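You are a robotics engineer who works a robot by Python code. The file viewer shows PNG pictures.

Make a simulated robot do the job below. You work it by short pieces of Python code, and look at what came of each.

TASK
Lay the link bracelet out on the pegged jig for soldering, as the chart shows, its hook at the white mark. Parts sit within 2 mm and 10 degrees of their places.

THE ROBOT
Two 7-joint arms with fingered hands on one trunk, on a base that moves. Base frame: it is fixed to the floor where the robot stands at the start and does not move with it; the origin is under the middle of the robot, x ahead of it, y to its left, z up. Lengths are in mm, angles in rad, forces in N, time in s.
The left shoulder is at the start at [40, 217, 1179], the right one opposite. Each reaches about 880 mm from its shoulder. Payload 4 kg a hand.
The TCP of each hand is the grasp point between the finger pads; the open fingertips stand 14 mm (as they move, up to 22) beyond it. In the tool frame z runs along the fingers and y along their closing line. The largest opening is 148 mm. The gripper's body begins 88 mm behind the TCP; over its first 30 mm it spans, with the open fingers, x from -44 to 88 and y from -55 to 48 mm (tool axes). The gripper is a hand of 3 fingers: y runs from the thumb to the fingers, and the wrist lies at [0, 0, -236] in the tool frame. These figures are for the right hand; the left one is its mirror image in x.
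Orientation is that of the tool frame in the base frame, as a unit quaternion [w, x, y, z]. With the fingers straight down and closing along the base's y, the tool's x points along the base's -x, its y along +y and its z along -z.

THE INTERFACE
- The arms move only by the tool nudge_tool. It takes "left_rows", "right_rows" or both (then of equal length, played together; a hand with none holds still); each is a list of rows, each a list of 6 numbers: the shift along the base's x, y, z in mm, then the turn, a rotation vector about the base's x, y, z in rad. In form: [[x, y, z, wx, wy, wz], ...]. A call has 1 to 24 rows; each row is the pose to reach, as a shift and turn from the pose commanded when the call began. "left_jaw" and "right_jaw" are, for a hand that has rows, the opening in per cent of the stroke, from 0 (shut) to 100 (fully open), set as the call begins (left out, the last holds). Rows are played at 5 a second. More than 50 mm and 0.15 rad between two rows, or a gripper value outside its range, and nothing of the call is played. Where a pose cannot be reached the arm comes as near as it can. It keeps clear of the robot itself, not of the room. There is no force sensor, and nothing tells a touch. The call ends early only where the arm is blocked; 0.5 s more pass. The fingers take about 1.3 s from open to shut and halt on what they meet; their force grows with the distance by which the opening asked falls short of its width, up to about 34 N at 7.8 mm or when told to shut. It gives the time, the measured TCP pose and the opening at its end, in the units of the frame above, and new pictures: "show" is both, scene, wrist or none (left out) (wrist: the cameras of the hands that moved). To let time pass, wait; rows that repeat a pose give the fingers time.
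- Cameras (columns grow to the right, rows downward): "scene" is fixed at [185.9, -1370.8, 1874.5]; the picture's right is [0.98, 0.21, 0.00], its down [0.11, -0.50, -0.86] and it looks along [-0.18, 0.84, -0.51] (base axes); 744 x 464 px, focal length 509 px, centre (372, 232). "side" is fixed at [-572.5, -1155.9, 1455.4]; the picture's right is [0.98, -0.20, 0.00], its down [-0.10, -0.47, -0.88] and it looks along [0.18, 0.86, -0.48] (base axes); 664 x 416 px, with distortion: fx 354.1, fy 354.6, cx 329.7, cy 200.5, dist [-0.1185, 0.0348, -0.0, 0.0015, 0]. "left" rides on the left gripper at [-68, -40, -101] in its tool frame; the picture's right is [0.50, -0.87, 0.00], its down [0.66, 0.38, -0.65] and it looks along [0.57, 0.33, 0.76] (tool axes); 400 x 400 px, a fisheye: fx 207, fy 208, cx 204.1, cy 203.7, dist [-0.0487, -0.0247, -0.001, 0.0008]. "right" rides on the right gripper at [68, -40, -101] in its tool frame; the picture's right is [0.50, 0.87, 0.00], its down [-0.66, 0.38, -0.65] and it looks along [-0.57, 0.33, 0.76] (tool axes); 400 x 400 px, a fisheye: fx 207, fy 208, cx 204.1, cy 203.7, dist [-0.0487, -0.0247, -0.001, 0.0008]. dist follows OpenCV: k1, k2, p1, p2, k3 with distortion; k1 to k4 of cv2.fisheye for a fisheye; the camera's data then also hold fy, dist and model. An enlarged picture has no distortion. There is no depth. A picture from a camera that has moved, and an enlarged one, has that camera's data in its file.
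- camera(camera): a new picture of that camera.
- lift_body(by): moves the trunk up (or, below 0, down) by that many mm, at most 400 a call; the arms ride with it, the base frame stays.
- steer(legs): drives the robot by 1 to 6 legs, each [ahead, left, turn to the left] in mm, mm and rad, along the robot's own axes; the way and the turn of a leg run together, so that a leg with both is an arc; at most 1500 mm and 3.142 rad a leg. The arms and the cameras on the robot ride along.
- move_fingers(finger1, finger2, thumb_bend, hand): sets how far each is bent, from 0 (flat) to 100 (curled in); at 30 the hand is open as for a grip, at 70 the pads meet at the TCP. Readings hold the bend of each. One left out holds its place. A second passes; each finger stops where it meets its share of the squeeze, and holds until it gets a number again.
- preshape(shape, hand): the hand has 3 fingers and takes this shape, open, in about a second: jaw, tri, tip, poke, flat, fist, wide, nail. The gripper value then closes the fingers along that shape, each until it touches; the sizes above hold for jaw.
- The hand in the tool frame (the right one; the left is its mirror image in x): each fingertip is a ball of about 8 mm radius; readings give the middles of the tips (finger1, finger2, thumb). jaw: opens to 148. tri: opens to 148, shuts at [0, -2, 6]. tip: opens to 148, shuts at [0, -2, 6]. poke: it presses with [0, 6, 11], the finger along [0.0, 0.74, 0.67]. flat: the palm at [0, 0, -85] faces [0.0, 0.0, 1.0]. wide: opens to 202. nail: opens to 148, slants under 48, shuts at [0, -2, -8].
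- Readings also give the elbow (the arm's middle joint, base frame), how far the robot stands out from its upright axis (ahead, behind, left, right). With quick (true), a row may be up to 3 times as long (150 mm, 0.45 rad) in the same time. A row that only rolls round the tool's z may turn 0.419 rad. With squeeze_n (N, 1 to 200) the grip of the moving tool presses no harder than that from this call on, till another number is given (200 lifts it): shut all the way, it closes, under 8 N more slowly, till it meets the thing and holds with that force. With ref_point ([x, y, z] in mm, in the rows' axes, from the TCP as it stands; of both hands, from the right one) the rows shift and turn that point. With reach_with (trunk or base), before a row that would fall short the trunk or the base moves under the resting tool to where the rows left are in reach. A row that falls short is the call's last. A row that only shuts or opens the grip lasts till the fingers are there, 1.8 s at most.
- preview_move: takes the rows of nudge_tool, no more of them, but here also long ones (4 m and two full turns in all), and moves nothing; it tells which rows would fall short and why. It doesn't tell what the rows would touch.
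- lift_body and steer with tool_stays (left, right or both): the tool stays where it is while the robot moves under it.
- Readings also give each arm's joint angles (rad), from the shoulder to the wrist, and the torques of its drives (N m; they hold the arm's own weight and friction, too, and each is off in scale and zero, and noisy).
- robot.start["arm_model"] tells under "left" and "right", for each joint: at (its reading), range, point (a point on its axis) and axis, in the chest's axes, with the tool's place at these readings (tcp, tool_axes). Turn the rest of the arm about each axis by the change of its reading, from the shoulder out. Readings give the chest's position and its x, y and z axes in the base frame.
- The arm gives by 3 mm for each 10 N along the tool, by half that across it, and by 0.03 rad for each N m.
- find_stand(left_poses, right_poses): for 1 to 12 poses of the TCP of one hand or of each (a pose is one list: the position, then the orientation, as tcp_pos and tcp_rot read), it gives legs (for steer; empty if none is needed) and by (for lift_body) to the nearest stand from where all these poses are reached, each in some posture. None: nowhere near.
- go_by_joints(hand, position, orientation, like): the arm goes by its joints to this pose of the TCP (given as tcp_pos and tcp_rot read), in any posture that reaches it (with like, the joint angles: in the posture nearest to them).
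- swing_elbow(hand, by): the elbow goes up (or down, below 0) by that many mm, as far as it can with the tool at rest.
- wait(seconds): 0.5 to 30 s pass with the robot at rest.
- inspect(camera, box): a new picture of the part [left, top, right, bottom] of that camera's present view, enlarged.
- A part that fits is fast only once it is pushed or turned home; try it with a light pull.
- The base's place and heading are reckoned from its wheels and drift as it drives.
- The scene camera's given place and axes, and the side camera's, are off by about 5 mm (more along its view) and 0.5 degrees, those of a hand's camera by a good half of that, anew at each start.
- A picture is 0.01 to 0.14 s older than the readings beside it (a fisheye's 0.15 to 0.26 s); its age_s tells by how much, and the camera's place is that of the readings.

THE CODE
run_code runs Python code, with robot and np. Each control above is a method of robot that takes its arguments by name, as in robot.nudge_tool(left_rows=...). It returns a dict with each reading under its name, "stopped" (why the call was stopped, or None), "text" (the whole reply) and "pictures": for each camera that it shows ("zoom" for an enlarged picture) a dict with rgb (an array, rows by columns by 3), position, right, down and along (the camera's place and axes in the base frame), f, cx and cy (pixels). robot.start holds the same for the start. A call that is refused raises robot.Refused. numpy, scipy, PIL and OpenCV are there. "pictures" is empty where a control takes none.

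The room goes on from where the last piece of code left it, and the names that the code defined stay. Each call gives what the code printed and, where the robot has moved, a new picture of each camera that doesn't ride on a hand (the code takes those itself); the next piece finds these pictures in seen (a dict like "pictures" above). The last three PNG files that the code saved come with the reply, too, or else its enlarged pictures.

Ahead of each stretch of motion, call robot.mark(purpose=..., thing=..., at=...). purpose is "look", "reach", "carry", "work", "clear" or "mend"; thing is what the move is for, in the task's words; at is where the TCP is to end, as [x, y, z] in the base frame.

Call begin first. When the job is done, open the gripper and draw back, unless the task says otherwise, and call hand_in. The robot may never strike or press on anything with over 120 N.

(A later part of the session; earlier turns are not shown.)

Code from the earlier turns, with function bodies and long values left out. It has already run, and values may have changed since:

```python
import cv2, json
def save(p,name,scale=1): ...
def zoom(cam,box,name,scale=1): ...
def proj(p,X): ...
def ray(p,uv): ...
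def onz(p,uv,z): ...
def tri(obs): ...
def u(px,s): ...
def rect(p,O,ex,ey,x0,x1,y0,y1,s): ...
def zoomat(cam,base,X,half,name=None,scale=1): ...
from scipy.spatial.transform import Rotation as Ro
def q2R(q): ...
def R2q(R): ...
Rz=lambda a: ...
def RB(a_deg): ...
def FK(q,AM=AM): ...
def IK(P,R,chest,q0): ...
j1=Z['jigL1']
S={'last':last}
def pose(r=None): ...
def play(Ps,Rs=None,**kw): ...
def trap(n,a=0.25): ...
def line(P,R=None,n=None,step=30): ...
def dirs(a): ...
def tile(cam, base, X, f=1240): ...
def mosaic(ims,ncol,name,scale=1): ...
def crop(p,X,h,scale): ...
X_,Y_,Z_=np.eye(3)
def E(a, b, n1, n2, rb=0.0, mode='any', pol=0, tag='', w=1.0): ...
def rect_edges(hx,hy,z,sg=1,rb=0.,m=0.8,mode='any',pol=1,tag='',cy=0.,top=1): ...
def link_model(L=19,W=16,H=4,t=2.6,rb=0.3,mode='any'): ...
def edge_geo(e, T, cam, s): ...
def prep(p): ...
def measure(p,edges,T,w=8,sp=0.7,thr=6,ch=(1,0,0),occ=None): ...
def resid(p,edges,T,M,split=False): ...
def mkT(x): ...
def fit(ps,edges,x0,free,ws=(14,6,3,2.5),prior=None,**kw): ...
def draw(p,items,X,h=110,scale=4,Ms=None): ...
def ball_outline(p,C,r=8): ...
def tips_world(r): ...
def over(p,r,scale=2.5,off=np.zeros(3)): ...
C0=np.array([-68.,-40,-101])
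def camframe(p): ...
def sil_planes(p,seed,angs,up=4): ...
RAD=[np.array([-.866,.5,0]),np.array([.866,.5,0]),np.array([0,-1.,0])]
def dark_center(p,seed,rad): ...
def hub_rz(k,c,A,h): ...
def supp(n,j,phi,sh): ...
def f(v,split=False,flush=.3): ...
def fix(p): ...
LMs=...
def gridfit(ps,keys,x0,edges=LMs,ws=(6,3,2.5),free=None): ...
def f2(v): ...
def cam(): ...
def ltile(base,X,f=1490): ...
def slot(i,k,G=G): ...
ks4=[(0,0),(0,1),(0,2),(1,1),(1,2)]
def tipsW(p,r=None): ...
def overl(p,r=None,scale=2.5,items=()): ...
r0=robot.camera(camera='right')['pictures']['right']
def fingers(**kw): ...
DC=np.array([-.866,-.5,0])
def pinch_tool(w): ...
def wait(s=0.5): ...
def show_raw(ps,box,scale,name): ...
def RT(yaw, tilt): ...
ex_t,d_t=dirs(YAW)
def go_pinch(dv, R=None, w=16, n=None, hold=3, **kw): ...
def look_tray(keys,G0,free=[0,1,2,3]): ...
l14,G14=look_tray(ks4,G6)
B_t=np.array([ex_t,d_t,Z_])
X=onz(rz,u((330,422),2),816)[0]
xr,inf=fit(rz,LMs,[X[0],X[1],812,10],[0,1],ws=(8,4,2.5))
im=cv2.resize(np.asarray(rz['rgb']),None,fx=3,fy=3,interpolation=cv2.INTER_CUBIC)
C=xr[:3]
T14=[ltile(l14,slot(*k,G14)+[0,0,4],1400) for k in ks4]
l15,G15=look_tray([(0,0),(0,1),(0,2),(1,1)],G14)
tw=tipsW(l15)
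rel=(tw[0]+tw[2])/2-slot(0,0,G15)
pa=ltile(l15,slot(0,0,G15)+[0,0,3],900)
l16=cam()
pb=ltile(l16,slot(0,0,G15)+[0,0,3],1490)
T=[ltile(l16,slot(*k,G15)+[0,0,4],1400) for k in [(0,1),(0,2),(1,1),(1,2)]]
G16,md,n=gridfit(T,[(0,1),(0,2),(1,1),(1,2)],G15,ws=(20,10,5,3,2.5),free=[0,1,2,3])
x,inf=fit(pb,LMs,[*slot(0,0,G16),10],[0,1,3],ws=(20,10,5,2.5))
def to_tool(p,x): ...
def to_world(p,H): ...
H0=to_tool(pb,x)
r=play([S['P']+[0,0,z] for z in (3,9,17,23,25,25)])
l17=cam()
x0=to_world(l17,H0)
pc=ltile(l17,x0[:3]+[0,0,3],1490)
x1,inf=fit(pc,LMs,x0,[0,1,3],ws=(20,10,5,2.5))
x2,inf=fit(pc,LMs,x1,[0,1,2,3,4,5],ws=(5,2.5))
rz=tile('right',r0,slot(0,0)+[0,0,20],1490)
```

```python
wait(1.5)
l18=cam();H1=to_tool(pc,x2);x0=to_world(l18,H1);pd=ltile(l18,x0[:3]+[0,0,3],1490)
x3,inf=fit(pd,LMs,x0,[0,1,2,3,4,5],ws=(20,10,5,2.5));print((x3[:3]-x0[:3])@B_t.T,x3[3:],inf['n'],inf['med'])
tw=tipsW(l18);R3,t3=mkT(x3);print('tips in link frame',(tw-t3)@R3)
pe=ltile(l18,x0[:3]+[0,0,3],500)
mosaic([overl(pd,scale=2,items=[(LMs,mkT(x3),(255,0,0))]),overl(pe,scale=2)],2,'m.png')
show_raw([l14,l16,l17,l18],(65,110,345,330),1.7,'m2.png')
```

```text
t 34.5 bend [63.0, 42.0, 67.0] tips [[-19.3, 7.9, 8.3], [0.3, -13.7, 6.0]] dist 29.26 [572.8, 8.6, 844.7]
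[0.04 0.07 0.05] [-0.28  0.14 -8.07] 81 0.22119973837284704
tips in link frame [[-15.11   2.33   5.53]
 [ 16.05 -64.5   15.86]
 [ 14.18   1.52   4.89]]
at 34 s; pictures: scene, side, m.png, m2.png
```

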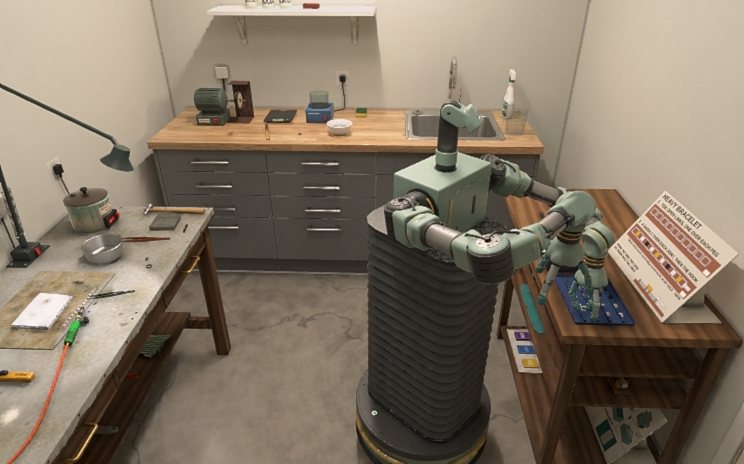

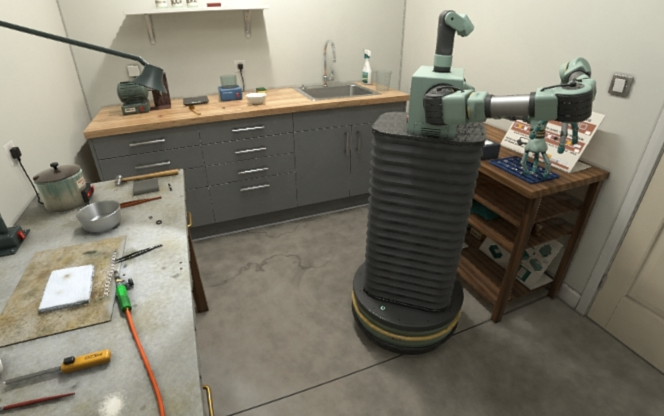

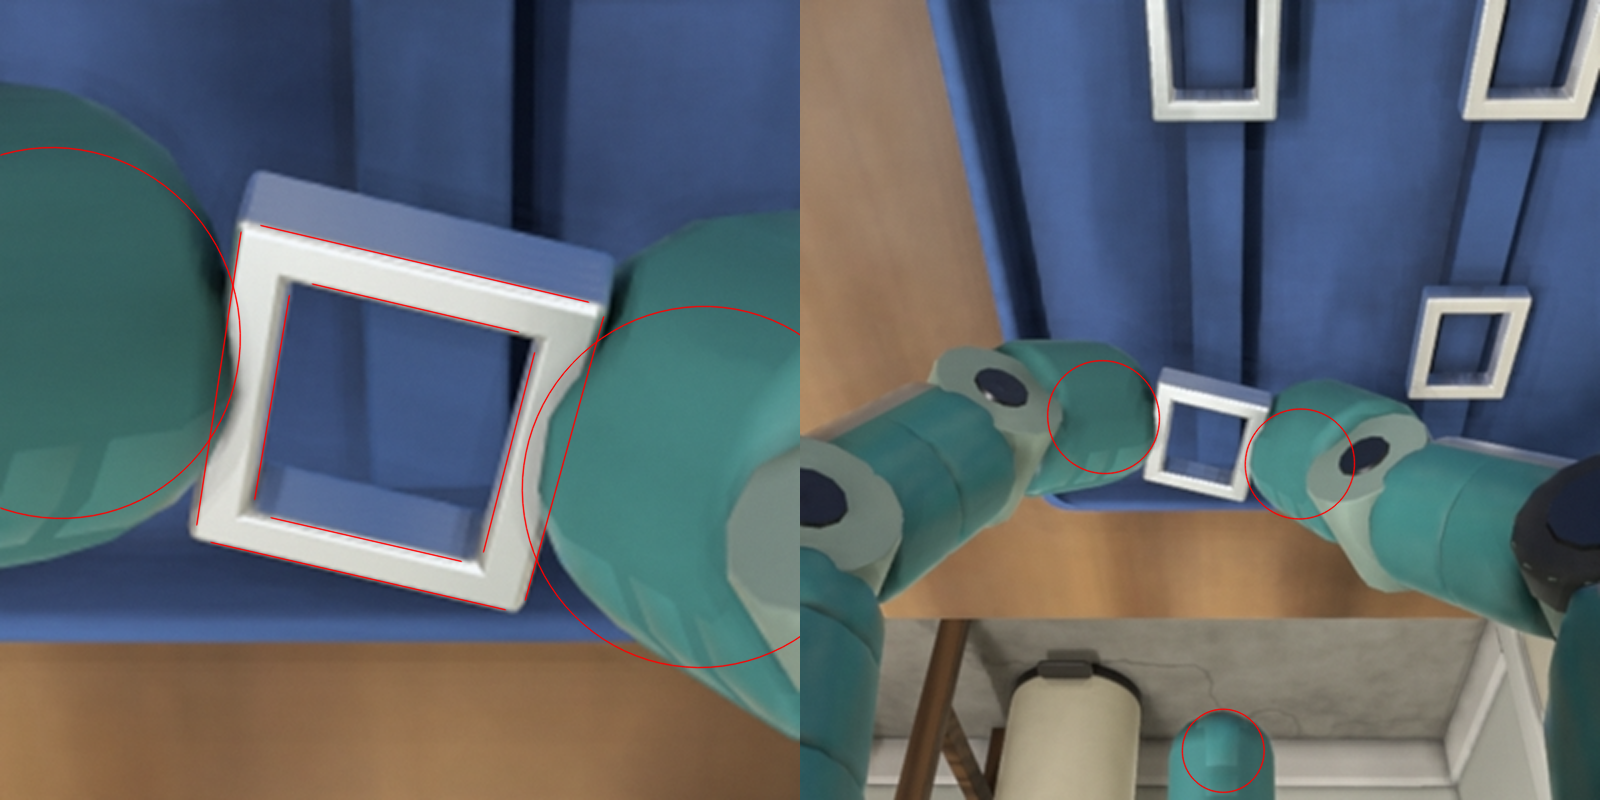

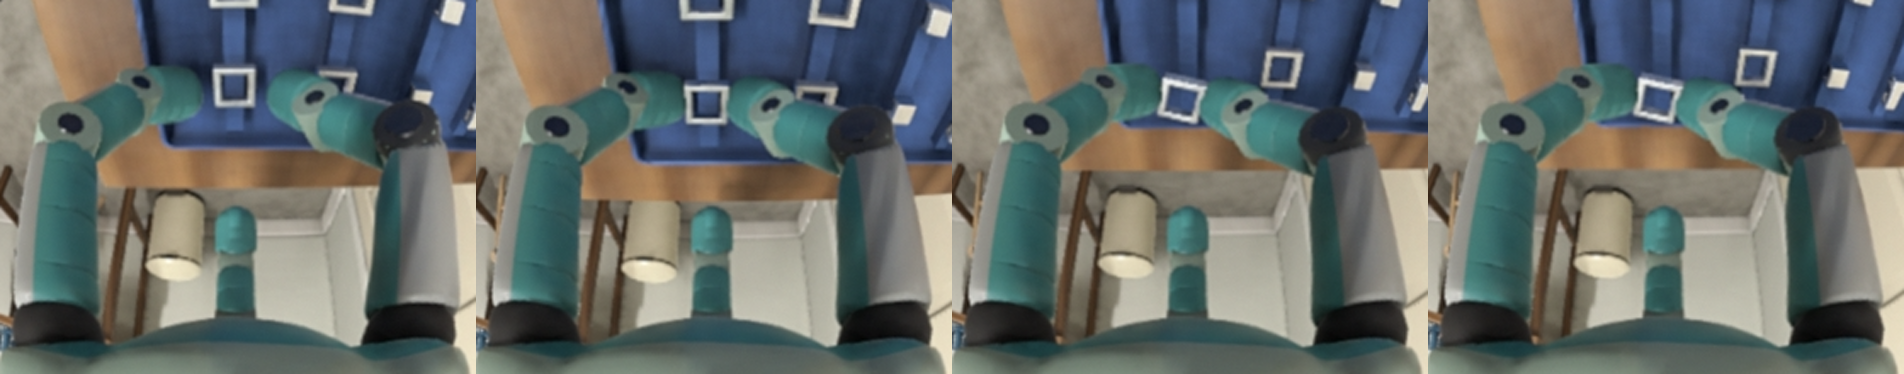

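```python
keys=[(0,1),(0,2),(1,0),(1,1),(1,2)]
T=[ltile(l18,slot(*k,G16)+[0,0,4],1400) for k in keys]
G18,md,n=gridfit(T,keys,G16,ws=(35,20,10,5,3,2.5),free=[0,1,2,3]);G18,md,n=gridfit(T,keys,G18,ws=(5,3,2.5),free=[0,1,2,3,4]);print(G18,md,n)
r0=robot.camera(camera='right')['pictures']['right'];rz=tile('right',r0,slot(0,0)+[0,0,20],1490)
Gr0=G18.copy();Gr0[:3]=xr[:3]
Gr,md,n=gridfit([rz,rz],[(1,0),(1,1)],Gr0,ws=(10,5,3,2.5),free=[0,1]);print(Gr,md,n)
rz2=dict(rz);rz2['position']=rz['position']+(G18-Gr)[:3]
x4,inf=fit([pd,rz2],LMs,x3,[0,1,2,3,4,5],ws=(10,5,2.5));print((x4[:3]-x3[:3])@B_t.T,x4[3:],inf['n'],inf['med'])
R4,t4=mkT(x4);print('tips in link frame',(tw-t4)@R4)
print({LMs[i]['tag']:(len(v),round(float(np.median(v)),2)) for i,v in resid(pd,LMs,mkT(x4),inf['M'][0],True).items()})
mosaic([draw(pd,[(LMs,mkT(x4),(255,0,0))],x4[:3],130,3,inf['M'][:1]),draw(rz2,[(LMs,mkT(x3),(255,255,0)),(LMs,mkT(x4),(255,0,0))],x4[:3],65,6,inf['M'][1:])],2,'m.png')
```

```text
[570.62  15.91 810.56  10.1    0.02   0.    40.    45.  ] 0.377666275668076 510
[571.2   13.02 812.    10.1    0.02   0.    40.    45.  ] 0.2463711668939645 195
[0.01 1.18 1.28] [-0.93  1.07 -7.13] 119 0.2939427498357664
tips in link frame [[-15.17   1.03   3.97]
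 [ 16.69 -65.22  15.79]
 [ 14.14   0.6    3.82]]
{'oL': (7, -0.05), 'oF': (20, 0.12), 'oR': (5, -0.2), 'oN': (20, 0.23), 'iF': (13, 1.12), 'iN': (13, 0.71)}
at 34 s; pictures: m.png
```

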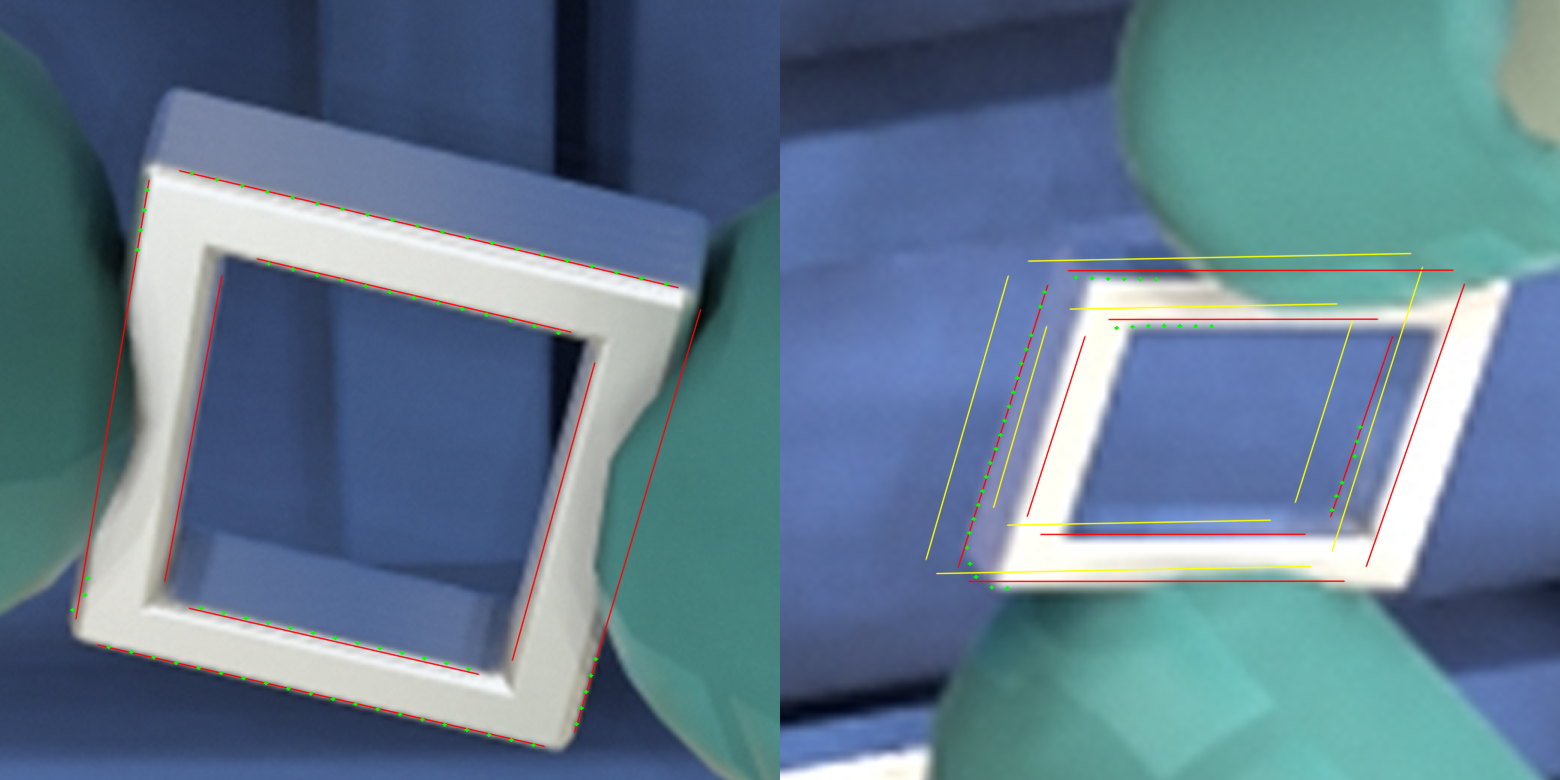

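```python
x0=x4.copy();x0[:3]+=(x4-x3)[:3]*1.05
x4,inf=fit([pd,rz2],LMs,x0,[0,1,2,3,4,5],ws=(4,2.5,2.5));print((x4[:3]-x3[:3])@B_t.T,x4[3:],inf['n'],inf['med'])
R4,t4=mkT(x4);print('tips in link frame',(tw-t4)@R4)
print({LMs[i]['tag']:(len(v),round(float(np.median(v)),2)) for i,v in resid(pd,LMs,mkT(x4),inf['M'][0],True).items()})
mosaic([draw(pd,[(LMs,mkT(x4),(255,0,0))],x4[:3],130,3,inf['M'][:1]),draw(rz2,[(LMs,mkT(x4),(255,0,0))],x4[:3],65,6,inf['M'][1:])],2,'m.png')
HELD=to_tool(pd,x4)
print('cmd vs cam rot',np.degrees(Ro.from_matrix(pd['Rt']@S['R'].T).as_rotvec()),pd['tcp']-S['P'])
# jig from the earlier view, with the camera corrected and the tray as the height reference
for z in (819,821,823):
    a=onz(j1,u([(524,326),(453,867)],2.5),z+3.5);print(z,a,np.linalg.norm(a[1]-a[0])/9,np.degrees(np.arctan2(a[0,0]-a[1,0],a[1,1]-a[0,1])))
```

```text
[-0.06  2.45  2.64] [-0.62  1.89 -7.45] 155 0.15906073395305487
tips in link frame [[-15.01  -0.14   2.69]
 [ 16.67 -66.32  15.33]
 [ 14.29  -0.68   2.39]]
{'oL': (7, -2.92), 'oF': (20, 0.12), 'oR': (5, -0.08), 'oN': (20, 0.23), 'iF': (13, 1.13), 'iN': (13, 0.67)}
cmd vs cam rot [ 0.15  0.02 -0.08] [-2.12 -0.89 -0.59]
819 [[552.6  493.43 822.5 ]
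 [519.31 681.26 822.5 ]] 21.195058844156204 10.050631681355382
821 [[552.58 491.52 824.5 ]
 [519.45 678.44 824.5 ]] 21.092527305003387 10.050631681355384
823 [[552.57 489.62 826.5 ]
 [519.6  675.63 826.5 ]] 20.989995765850566 10.050631681355352
at 34 s; pictures: m.png
```

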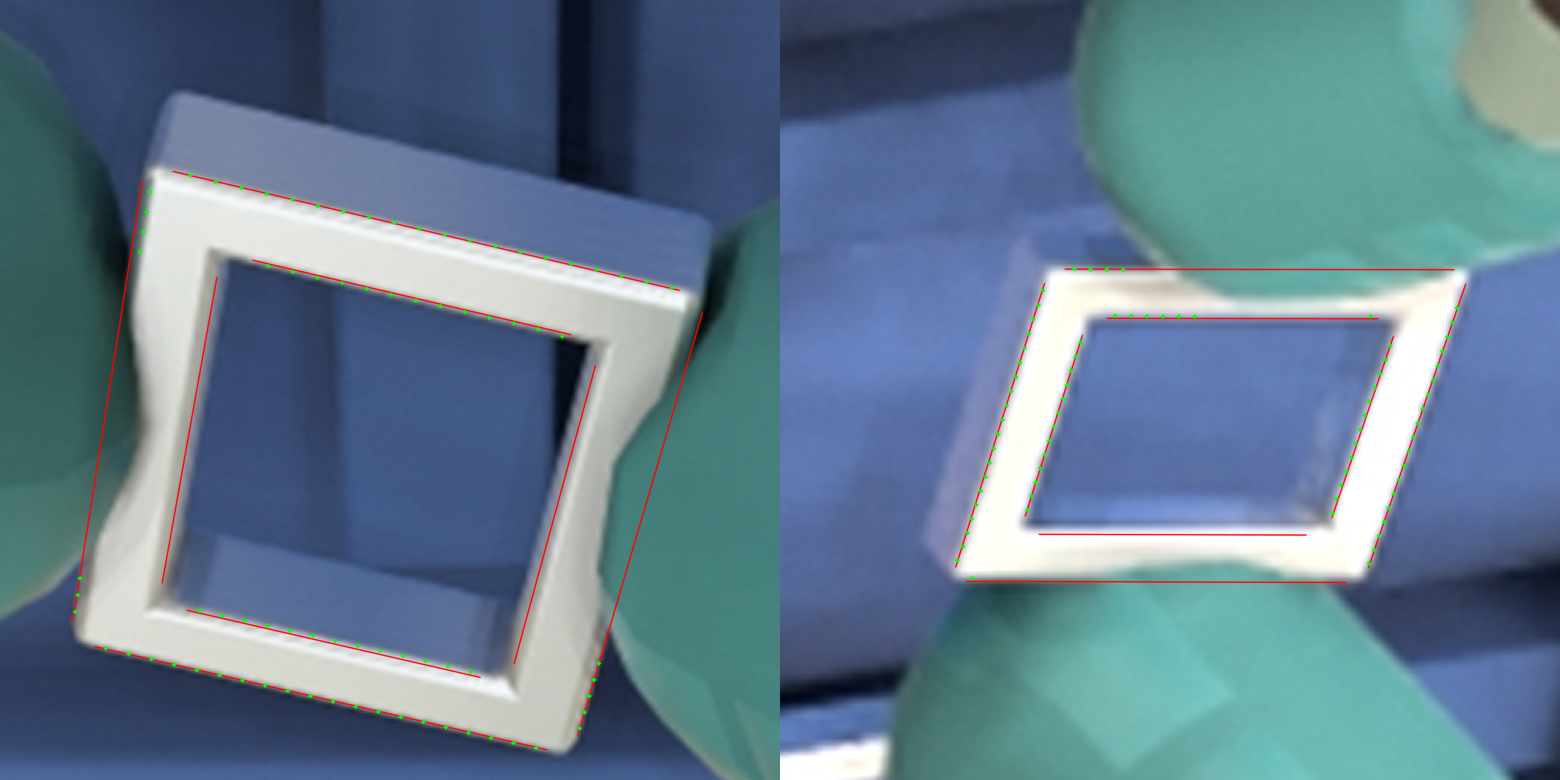

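```python
BOXC=np.array([523.,322]);BOXR=Rz(np.radians(11.3))[:2,:2]
def box_dist(P):
    q=(P[:,:2]-BOXC)@BOXR;lo=np.array([-88,-62]);hi=np.array([57,64])
    d=np.maximum(np.maximum(lo-q,q-hi),0);return np.sqrt((d**2).sum(1)+np.maximum(P[:,2]-873,0)**2)
def hand_pts(r2=60):
    o=[]
    for j,(r,rh,rm) in enumerate(((20,36,56),(r2,r2+8,72),(20,32,58))):
        o+=[(RAD[j]*r+Z_*6,11),(RAD[j]*rh-Z_*13,13),(RAD[j]*rm-Z_*42,14),(RAD[j]*38-Z_*85,16)]
    o+=[(-Z_*125,55),(C0+[-3,-2,-10],27),(DC*9+Z_*8,11)]
    return np.array([a for a,b in o]),np.array([b for a,b in o])
def clearance(Ps,Rs):
    pts,rad=hand_pts();return min((box_dist(P+pts@R.T)-rad).min() for P,R in zip(Ps,Rs))
def arc(P3,R3,h0=20,h3=20,vmax=46,clear=16):
    P0=S['P'];P3=np.array(P3,float);w=Ro.from_matrix(R3@S['R'].T).as_rotvec();t=np.linspace(0,1,300)[:,None];best=None
    dh=(P3-P0)*[1,1,0]
    for a in range(h0,220,10):
        for b in range(h3,220,10):
            C=(1-t)**3*P0+3*(1-t)**2*t*(P0+Z_*a)+3*(1-t)*t**2*(P3+Z_*b)+t**3*P3
            L=np.r_[0,np.cumsum(np.linalg.norm(np.diff(C,axis=0),axis=1))]
            if best is not None and L[-1]>=best[0]: continue
            idx=np.arange(0,300,6);c=clearance(C[idx]+S['off'],[Ro.from_rotvec(w*k).as_matrix()@S['R'] for k in L[idx]/L[-1]])
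            cl=min(clear,clearance([P0+S['off'],P3+S['off']],[S['R'],R3])-1)
            if c>=cl: best=(L[-1],C,L,a,b,c)
    Lt,C,L,a,b,c=best
    for n in range(6,23):
        tt=(np.arange(n)+.5);v=np.minimum(1,np.minimum(tt/3.5,(n-tt)/4));s=np.cumsum(v)/v.sum()
        if Lt/v.sum()<=vmax: break
    Ps=[np.array([np.interp(k*Lt,L,C[:,i]) for i in range(3)]) for k in s];Rs=[Ro.from_rotvec(w*k).as_matrix()@S['R'] for k in s]
    print('arc len %.0f rows %d step %.0f up %d %d clear %.0f top %.0f'%(Lt,n,Lt/v.sum(),a,b,c,C[:,2].max()));return Ps,Rs
S['off']=np.array([-1.5,-0.5,0.])
def tool_for(H,X,yaw):
    R=Rz(np.radians(yaw))@H[0].T;return np.array(X,float)-R@H[1],R
Pt,Rt_=tool_for(HELD,[519.5,676,822+22],10.05)
Ps,Rs=arc(Pt-S['off'],Rt_)
rows=[[float(v) for v in np.r_[P-S['P'],Ro.from_matrix(R@S['R'].T).as_rotvec()]] for P,R in zip(Ps,Rs)]
pv=robot.preview_move(left_rows=rows);print(pv['text'])
if 'every row is in reach' in pv['text']:
    r=play(Ps+Ps[-1:]*2,Rs+Rs[-1:]*2);print(r['left_bend'],r['left_fingertips'],r['left_joint angles'],r['chest position'])
    l19=cam();save(l19,'l.png',2);x0=to_world(l19,HELD);pz=ltile(l19,x0[:3]-[0,0,10],700);save({'rgb':overl(pz,scale=2.5,items=[(LMs,mkT(x0),(255,0,0))])},'m.png')
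```

```text
arc len 697 rows 19 step 46 up 90 80 clear 18 top 914
every row is in reach
left fingertips at the last pose, as now bent (base frame): [[505.0, 673.0, 848.0], [547.0, 614.0, 860.0], [534.0, 678.0, 847.0]]
t 38.9 stopped None tcp [524.7 667.9 855.6] err [-2.24 -1.43  0.65] rot err deg [0.27 0.22 0.05]
[63.0, 42.0, 67.0] [[-19.3, 7.9, 8.3], [51.1, 29.2, 6.2], [0.3, -13.7, 6.0]] [0.902, 1.904, -1.787, 1.091, -1.094, 1.339, -0.072] [74.6, 75.8, 1176.3]
at 39 s; pictures: scene, side, l.png, m.png
```

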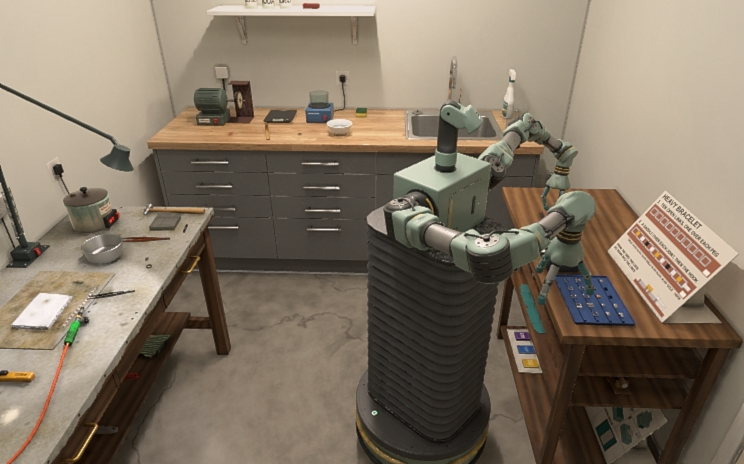

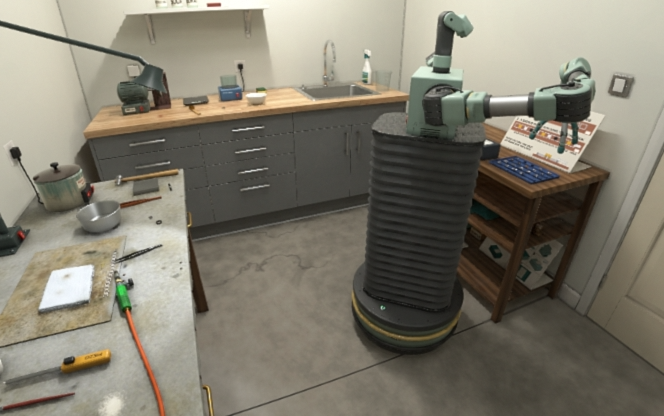

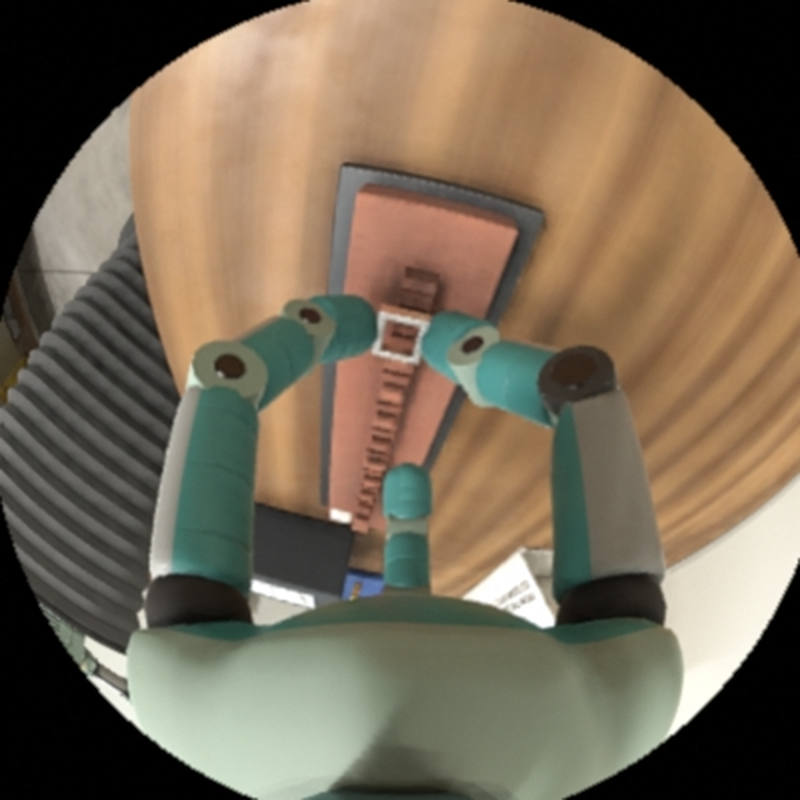

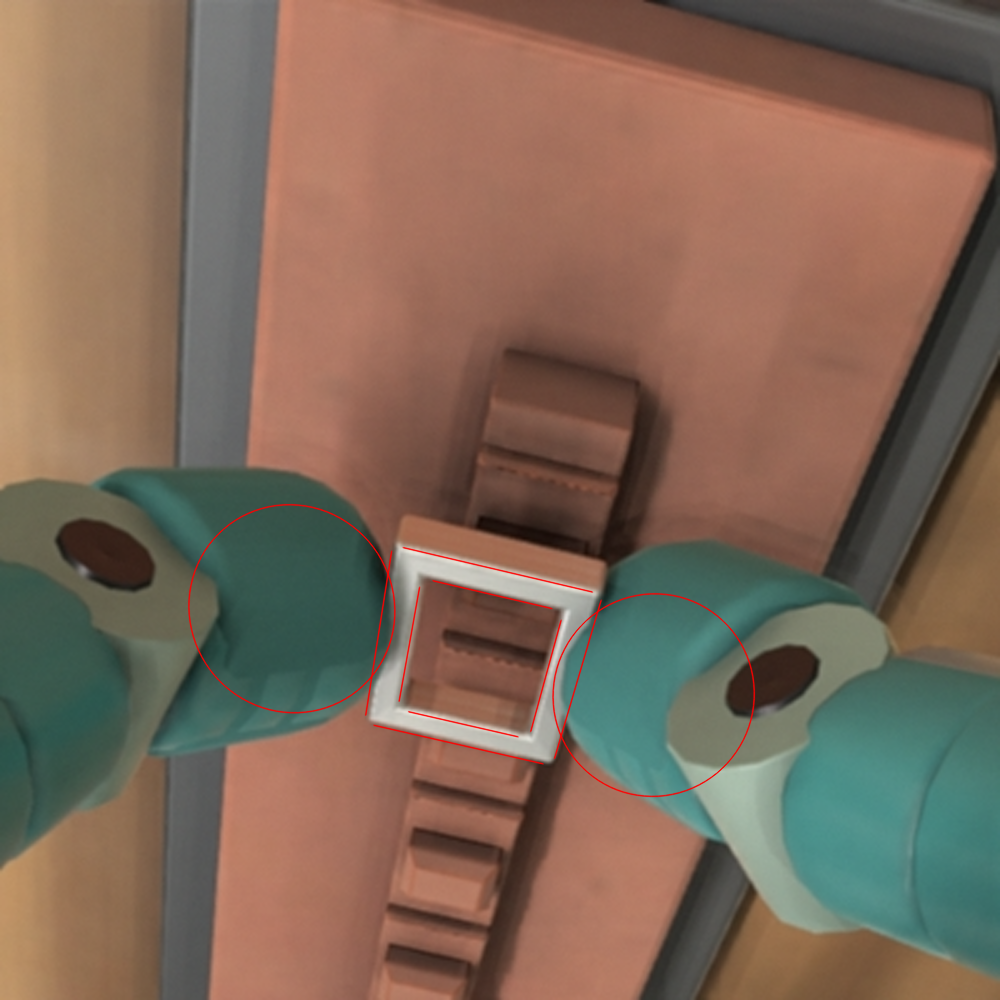

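```python
ex_j,d_j=dirs(10.05);B_j=np.array([ex_j,d_j,Z_]);O=np.array([519.5,676,822.])
JT=[ltile(l19,O+d_j*y,1490) for y in (8,-48,-100,-175)]
mosaic(JT,2,'m.png',2.2)
JC=[ltile(l19,O+d_j*y+ex_j*x-Z_*7,1200) for x,y in ((-28,32),(28,32),(-20,-210))]
mosaic(JC,3,'m2.png',1.5)
```

```text
at 39 s; pictures: m.png, m2.png
```

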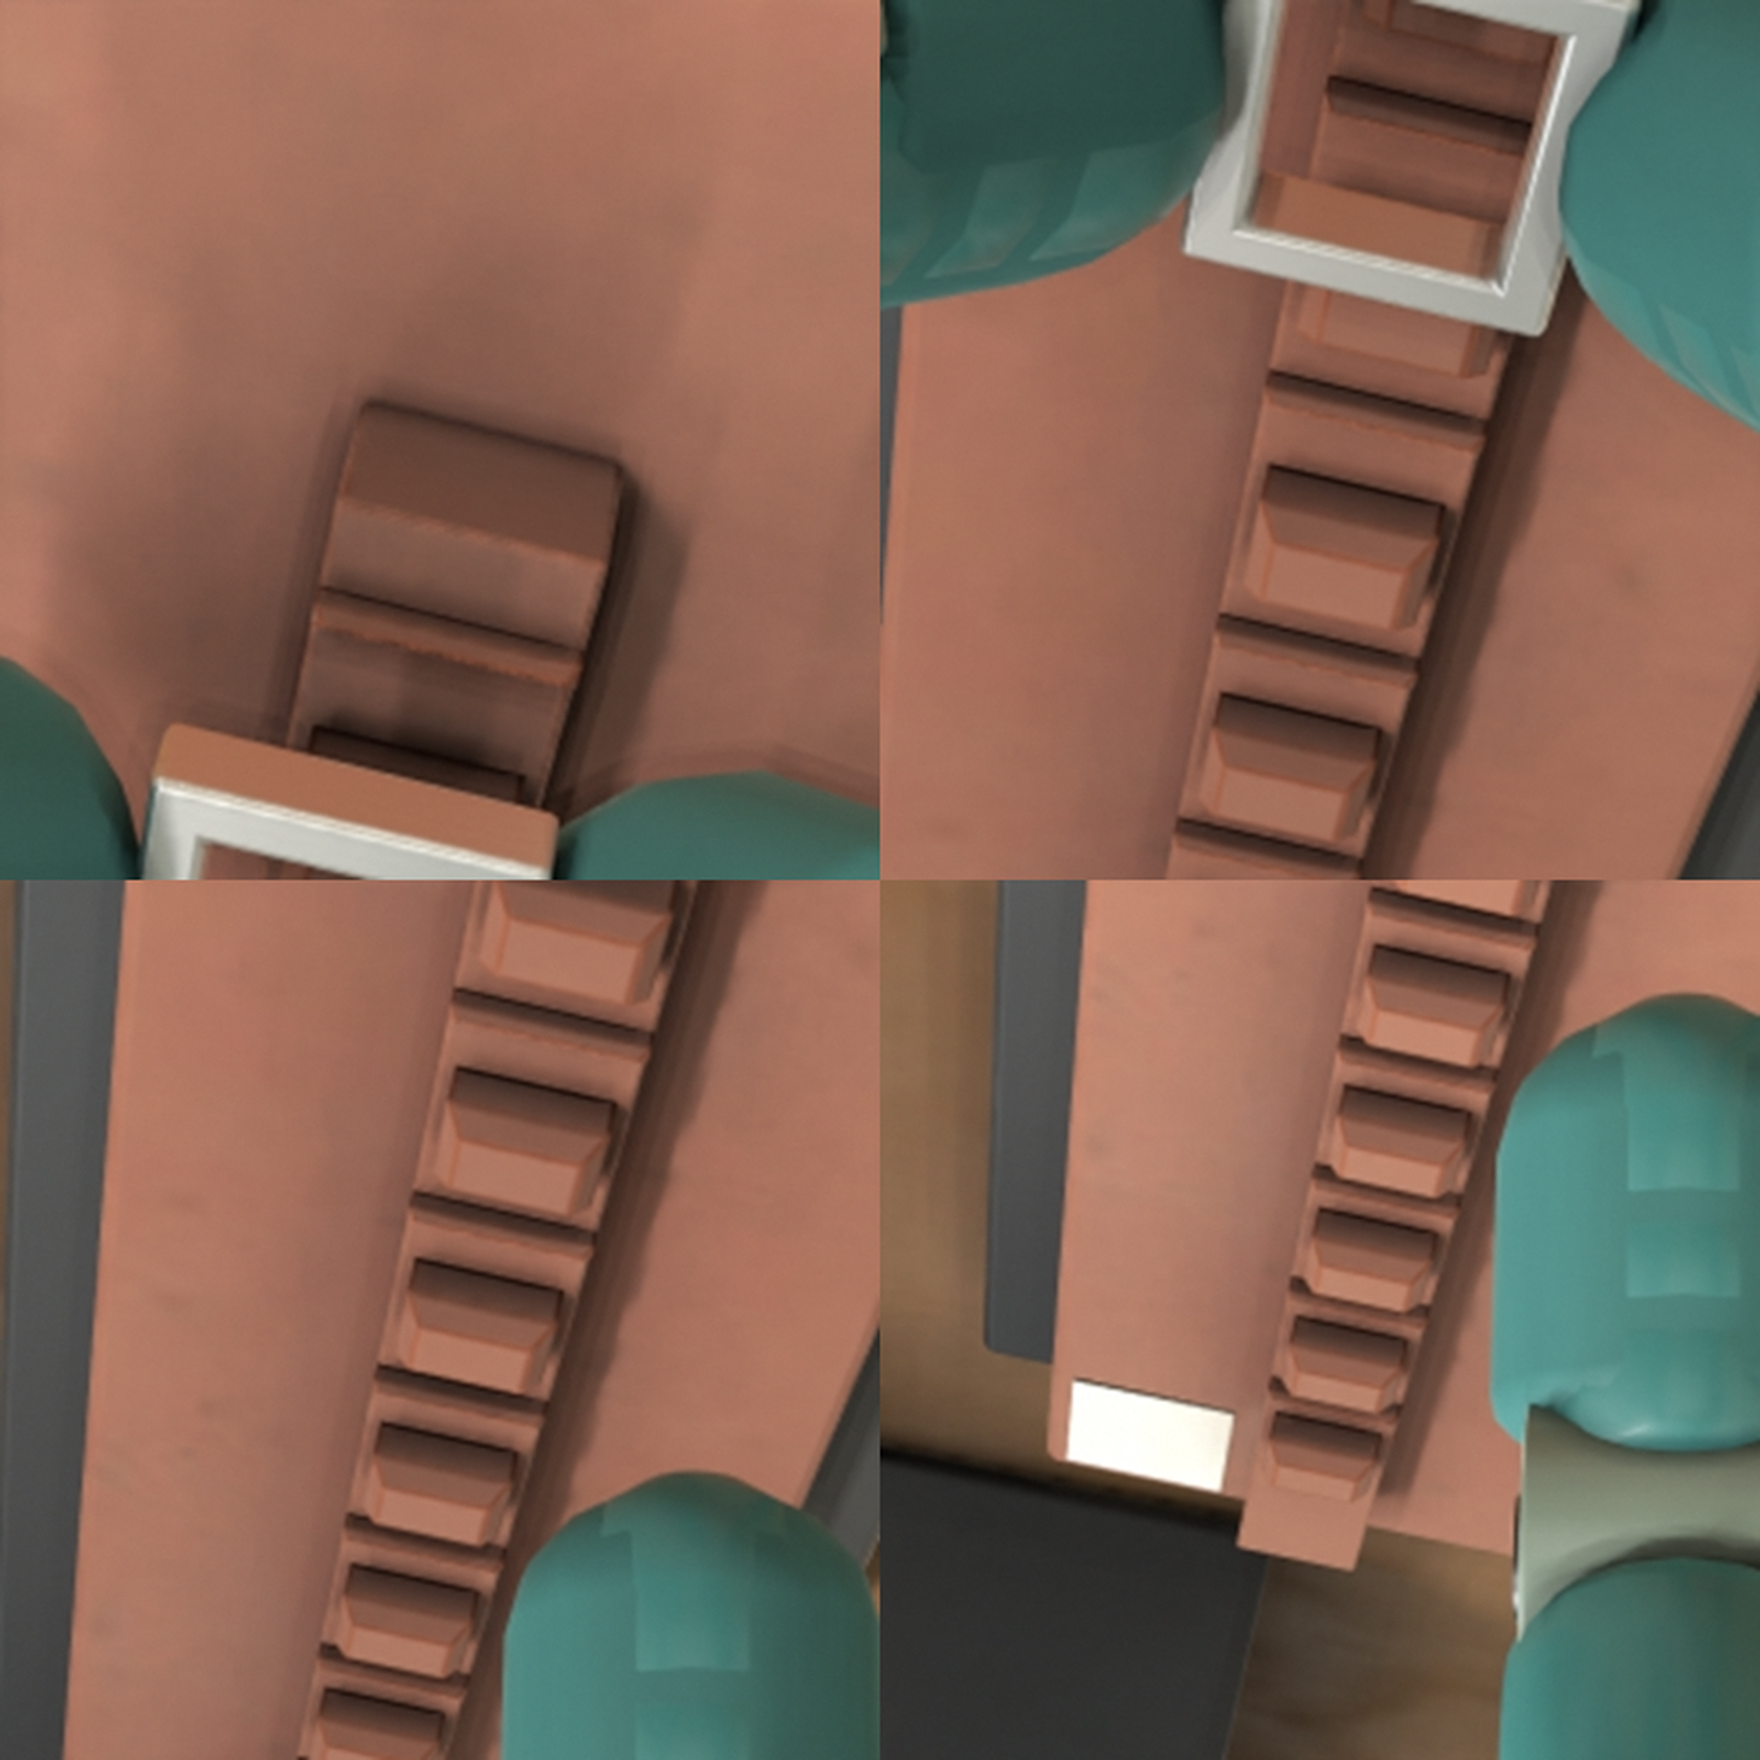

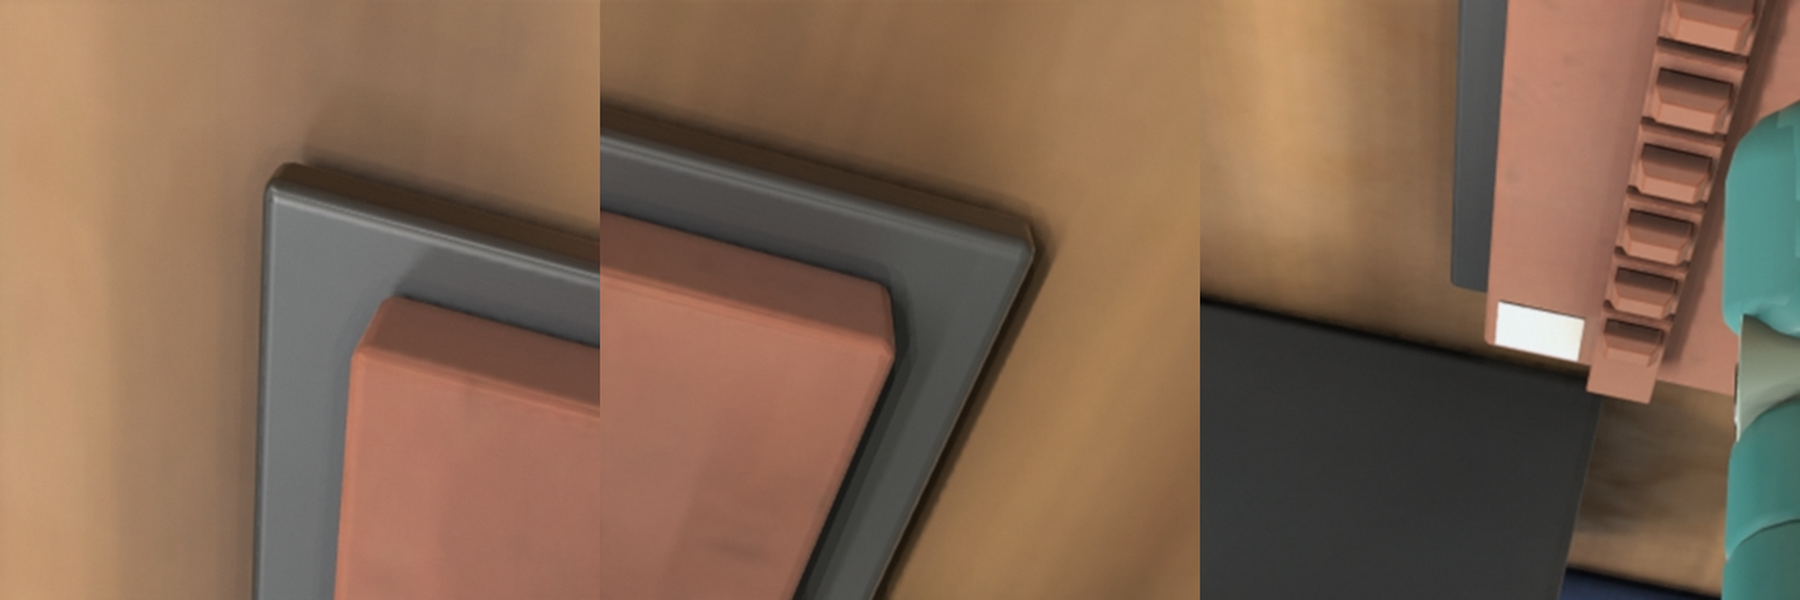

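```python
def big(p,box,s,name=None,gain=2.2):
    a=np.asarray(p['rgb'])[box[1]:box[3],box[0]:box[2]].astype(np.float32)
    a=np.clip((a-a.mean((0,1)))*gain+a.mean((0,1)),0,255).astype(np.uint8)
    im=cv2.resize(a,None,fx=s,fy=s,interpolation=cv2.INTER_CUBIC)
    if name: save({'rgb':im},name)
    return im
big(JT[1],(125,155,305,400),6,'m.png');big(JT[0],(120,165,310,375),6,'m2.png');
```

```text
at 39 s; pictures: m.png, m2.png
```

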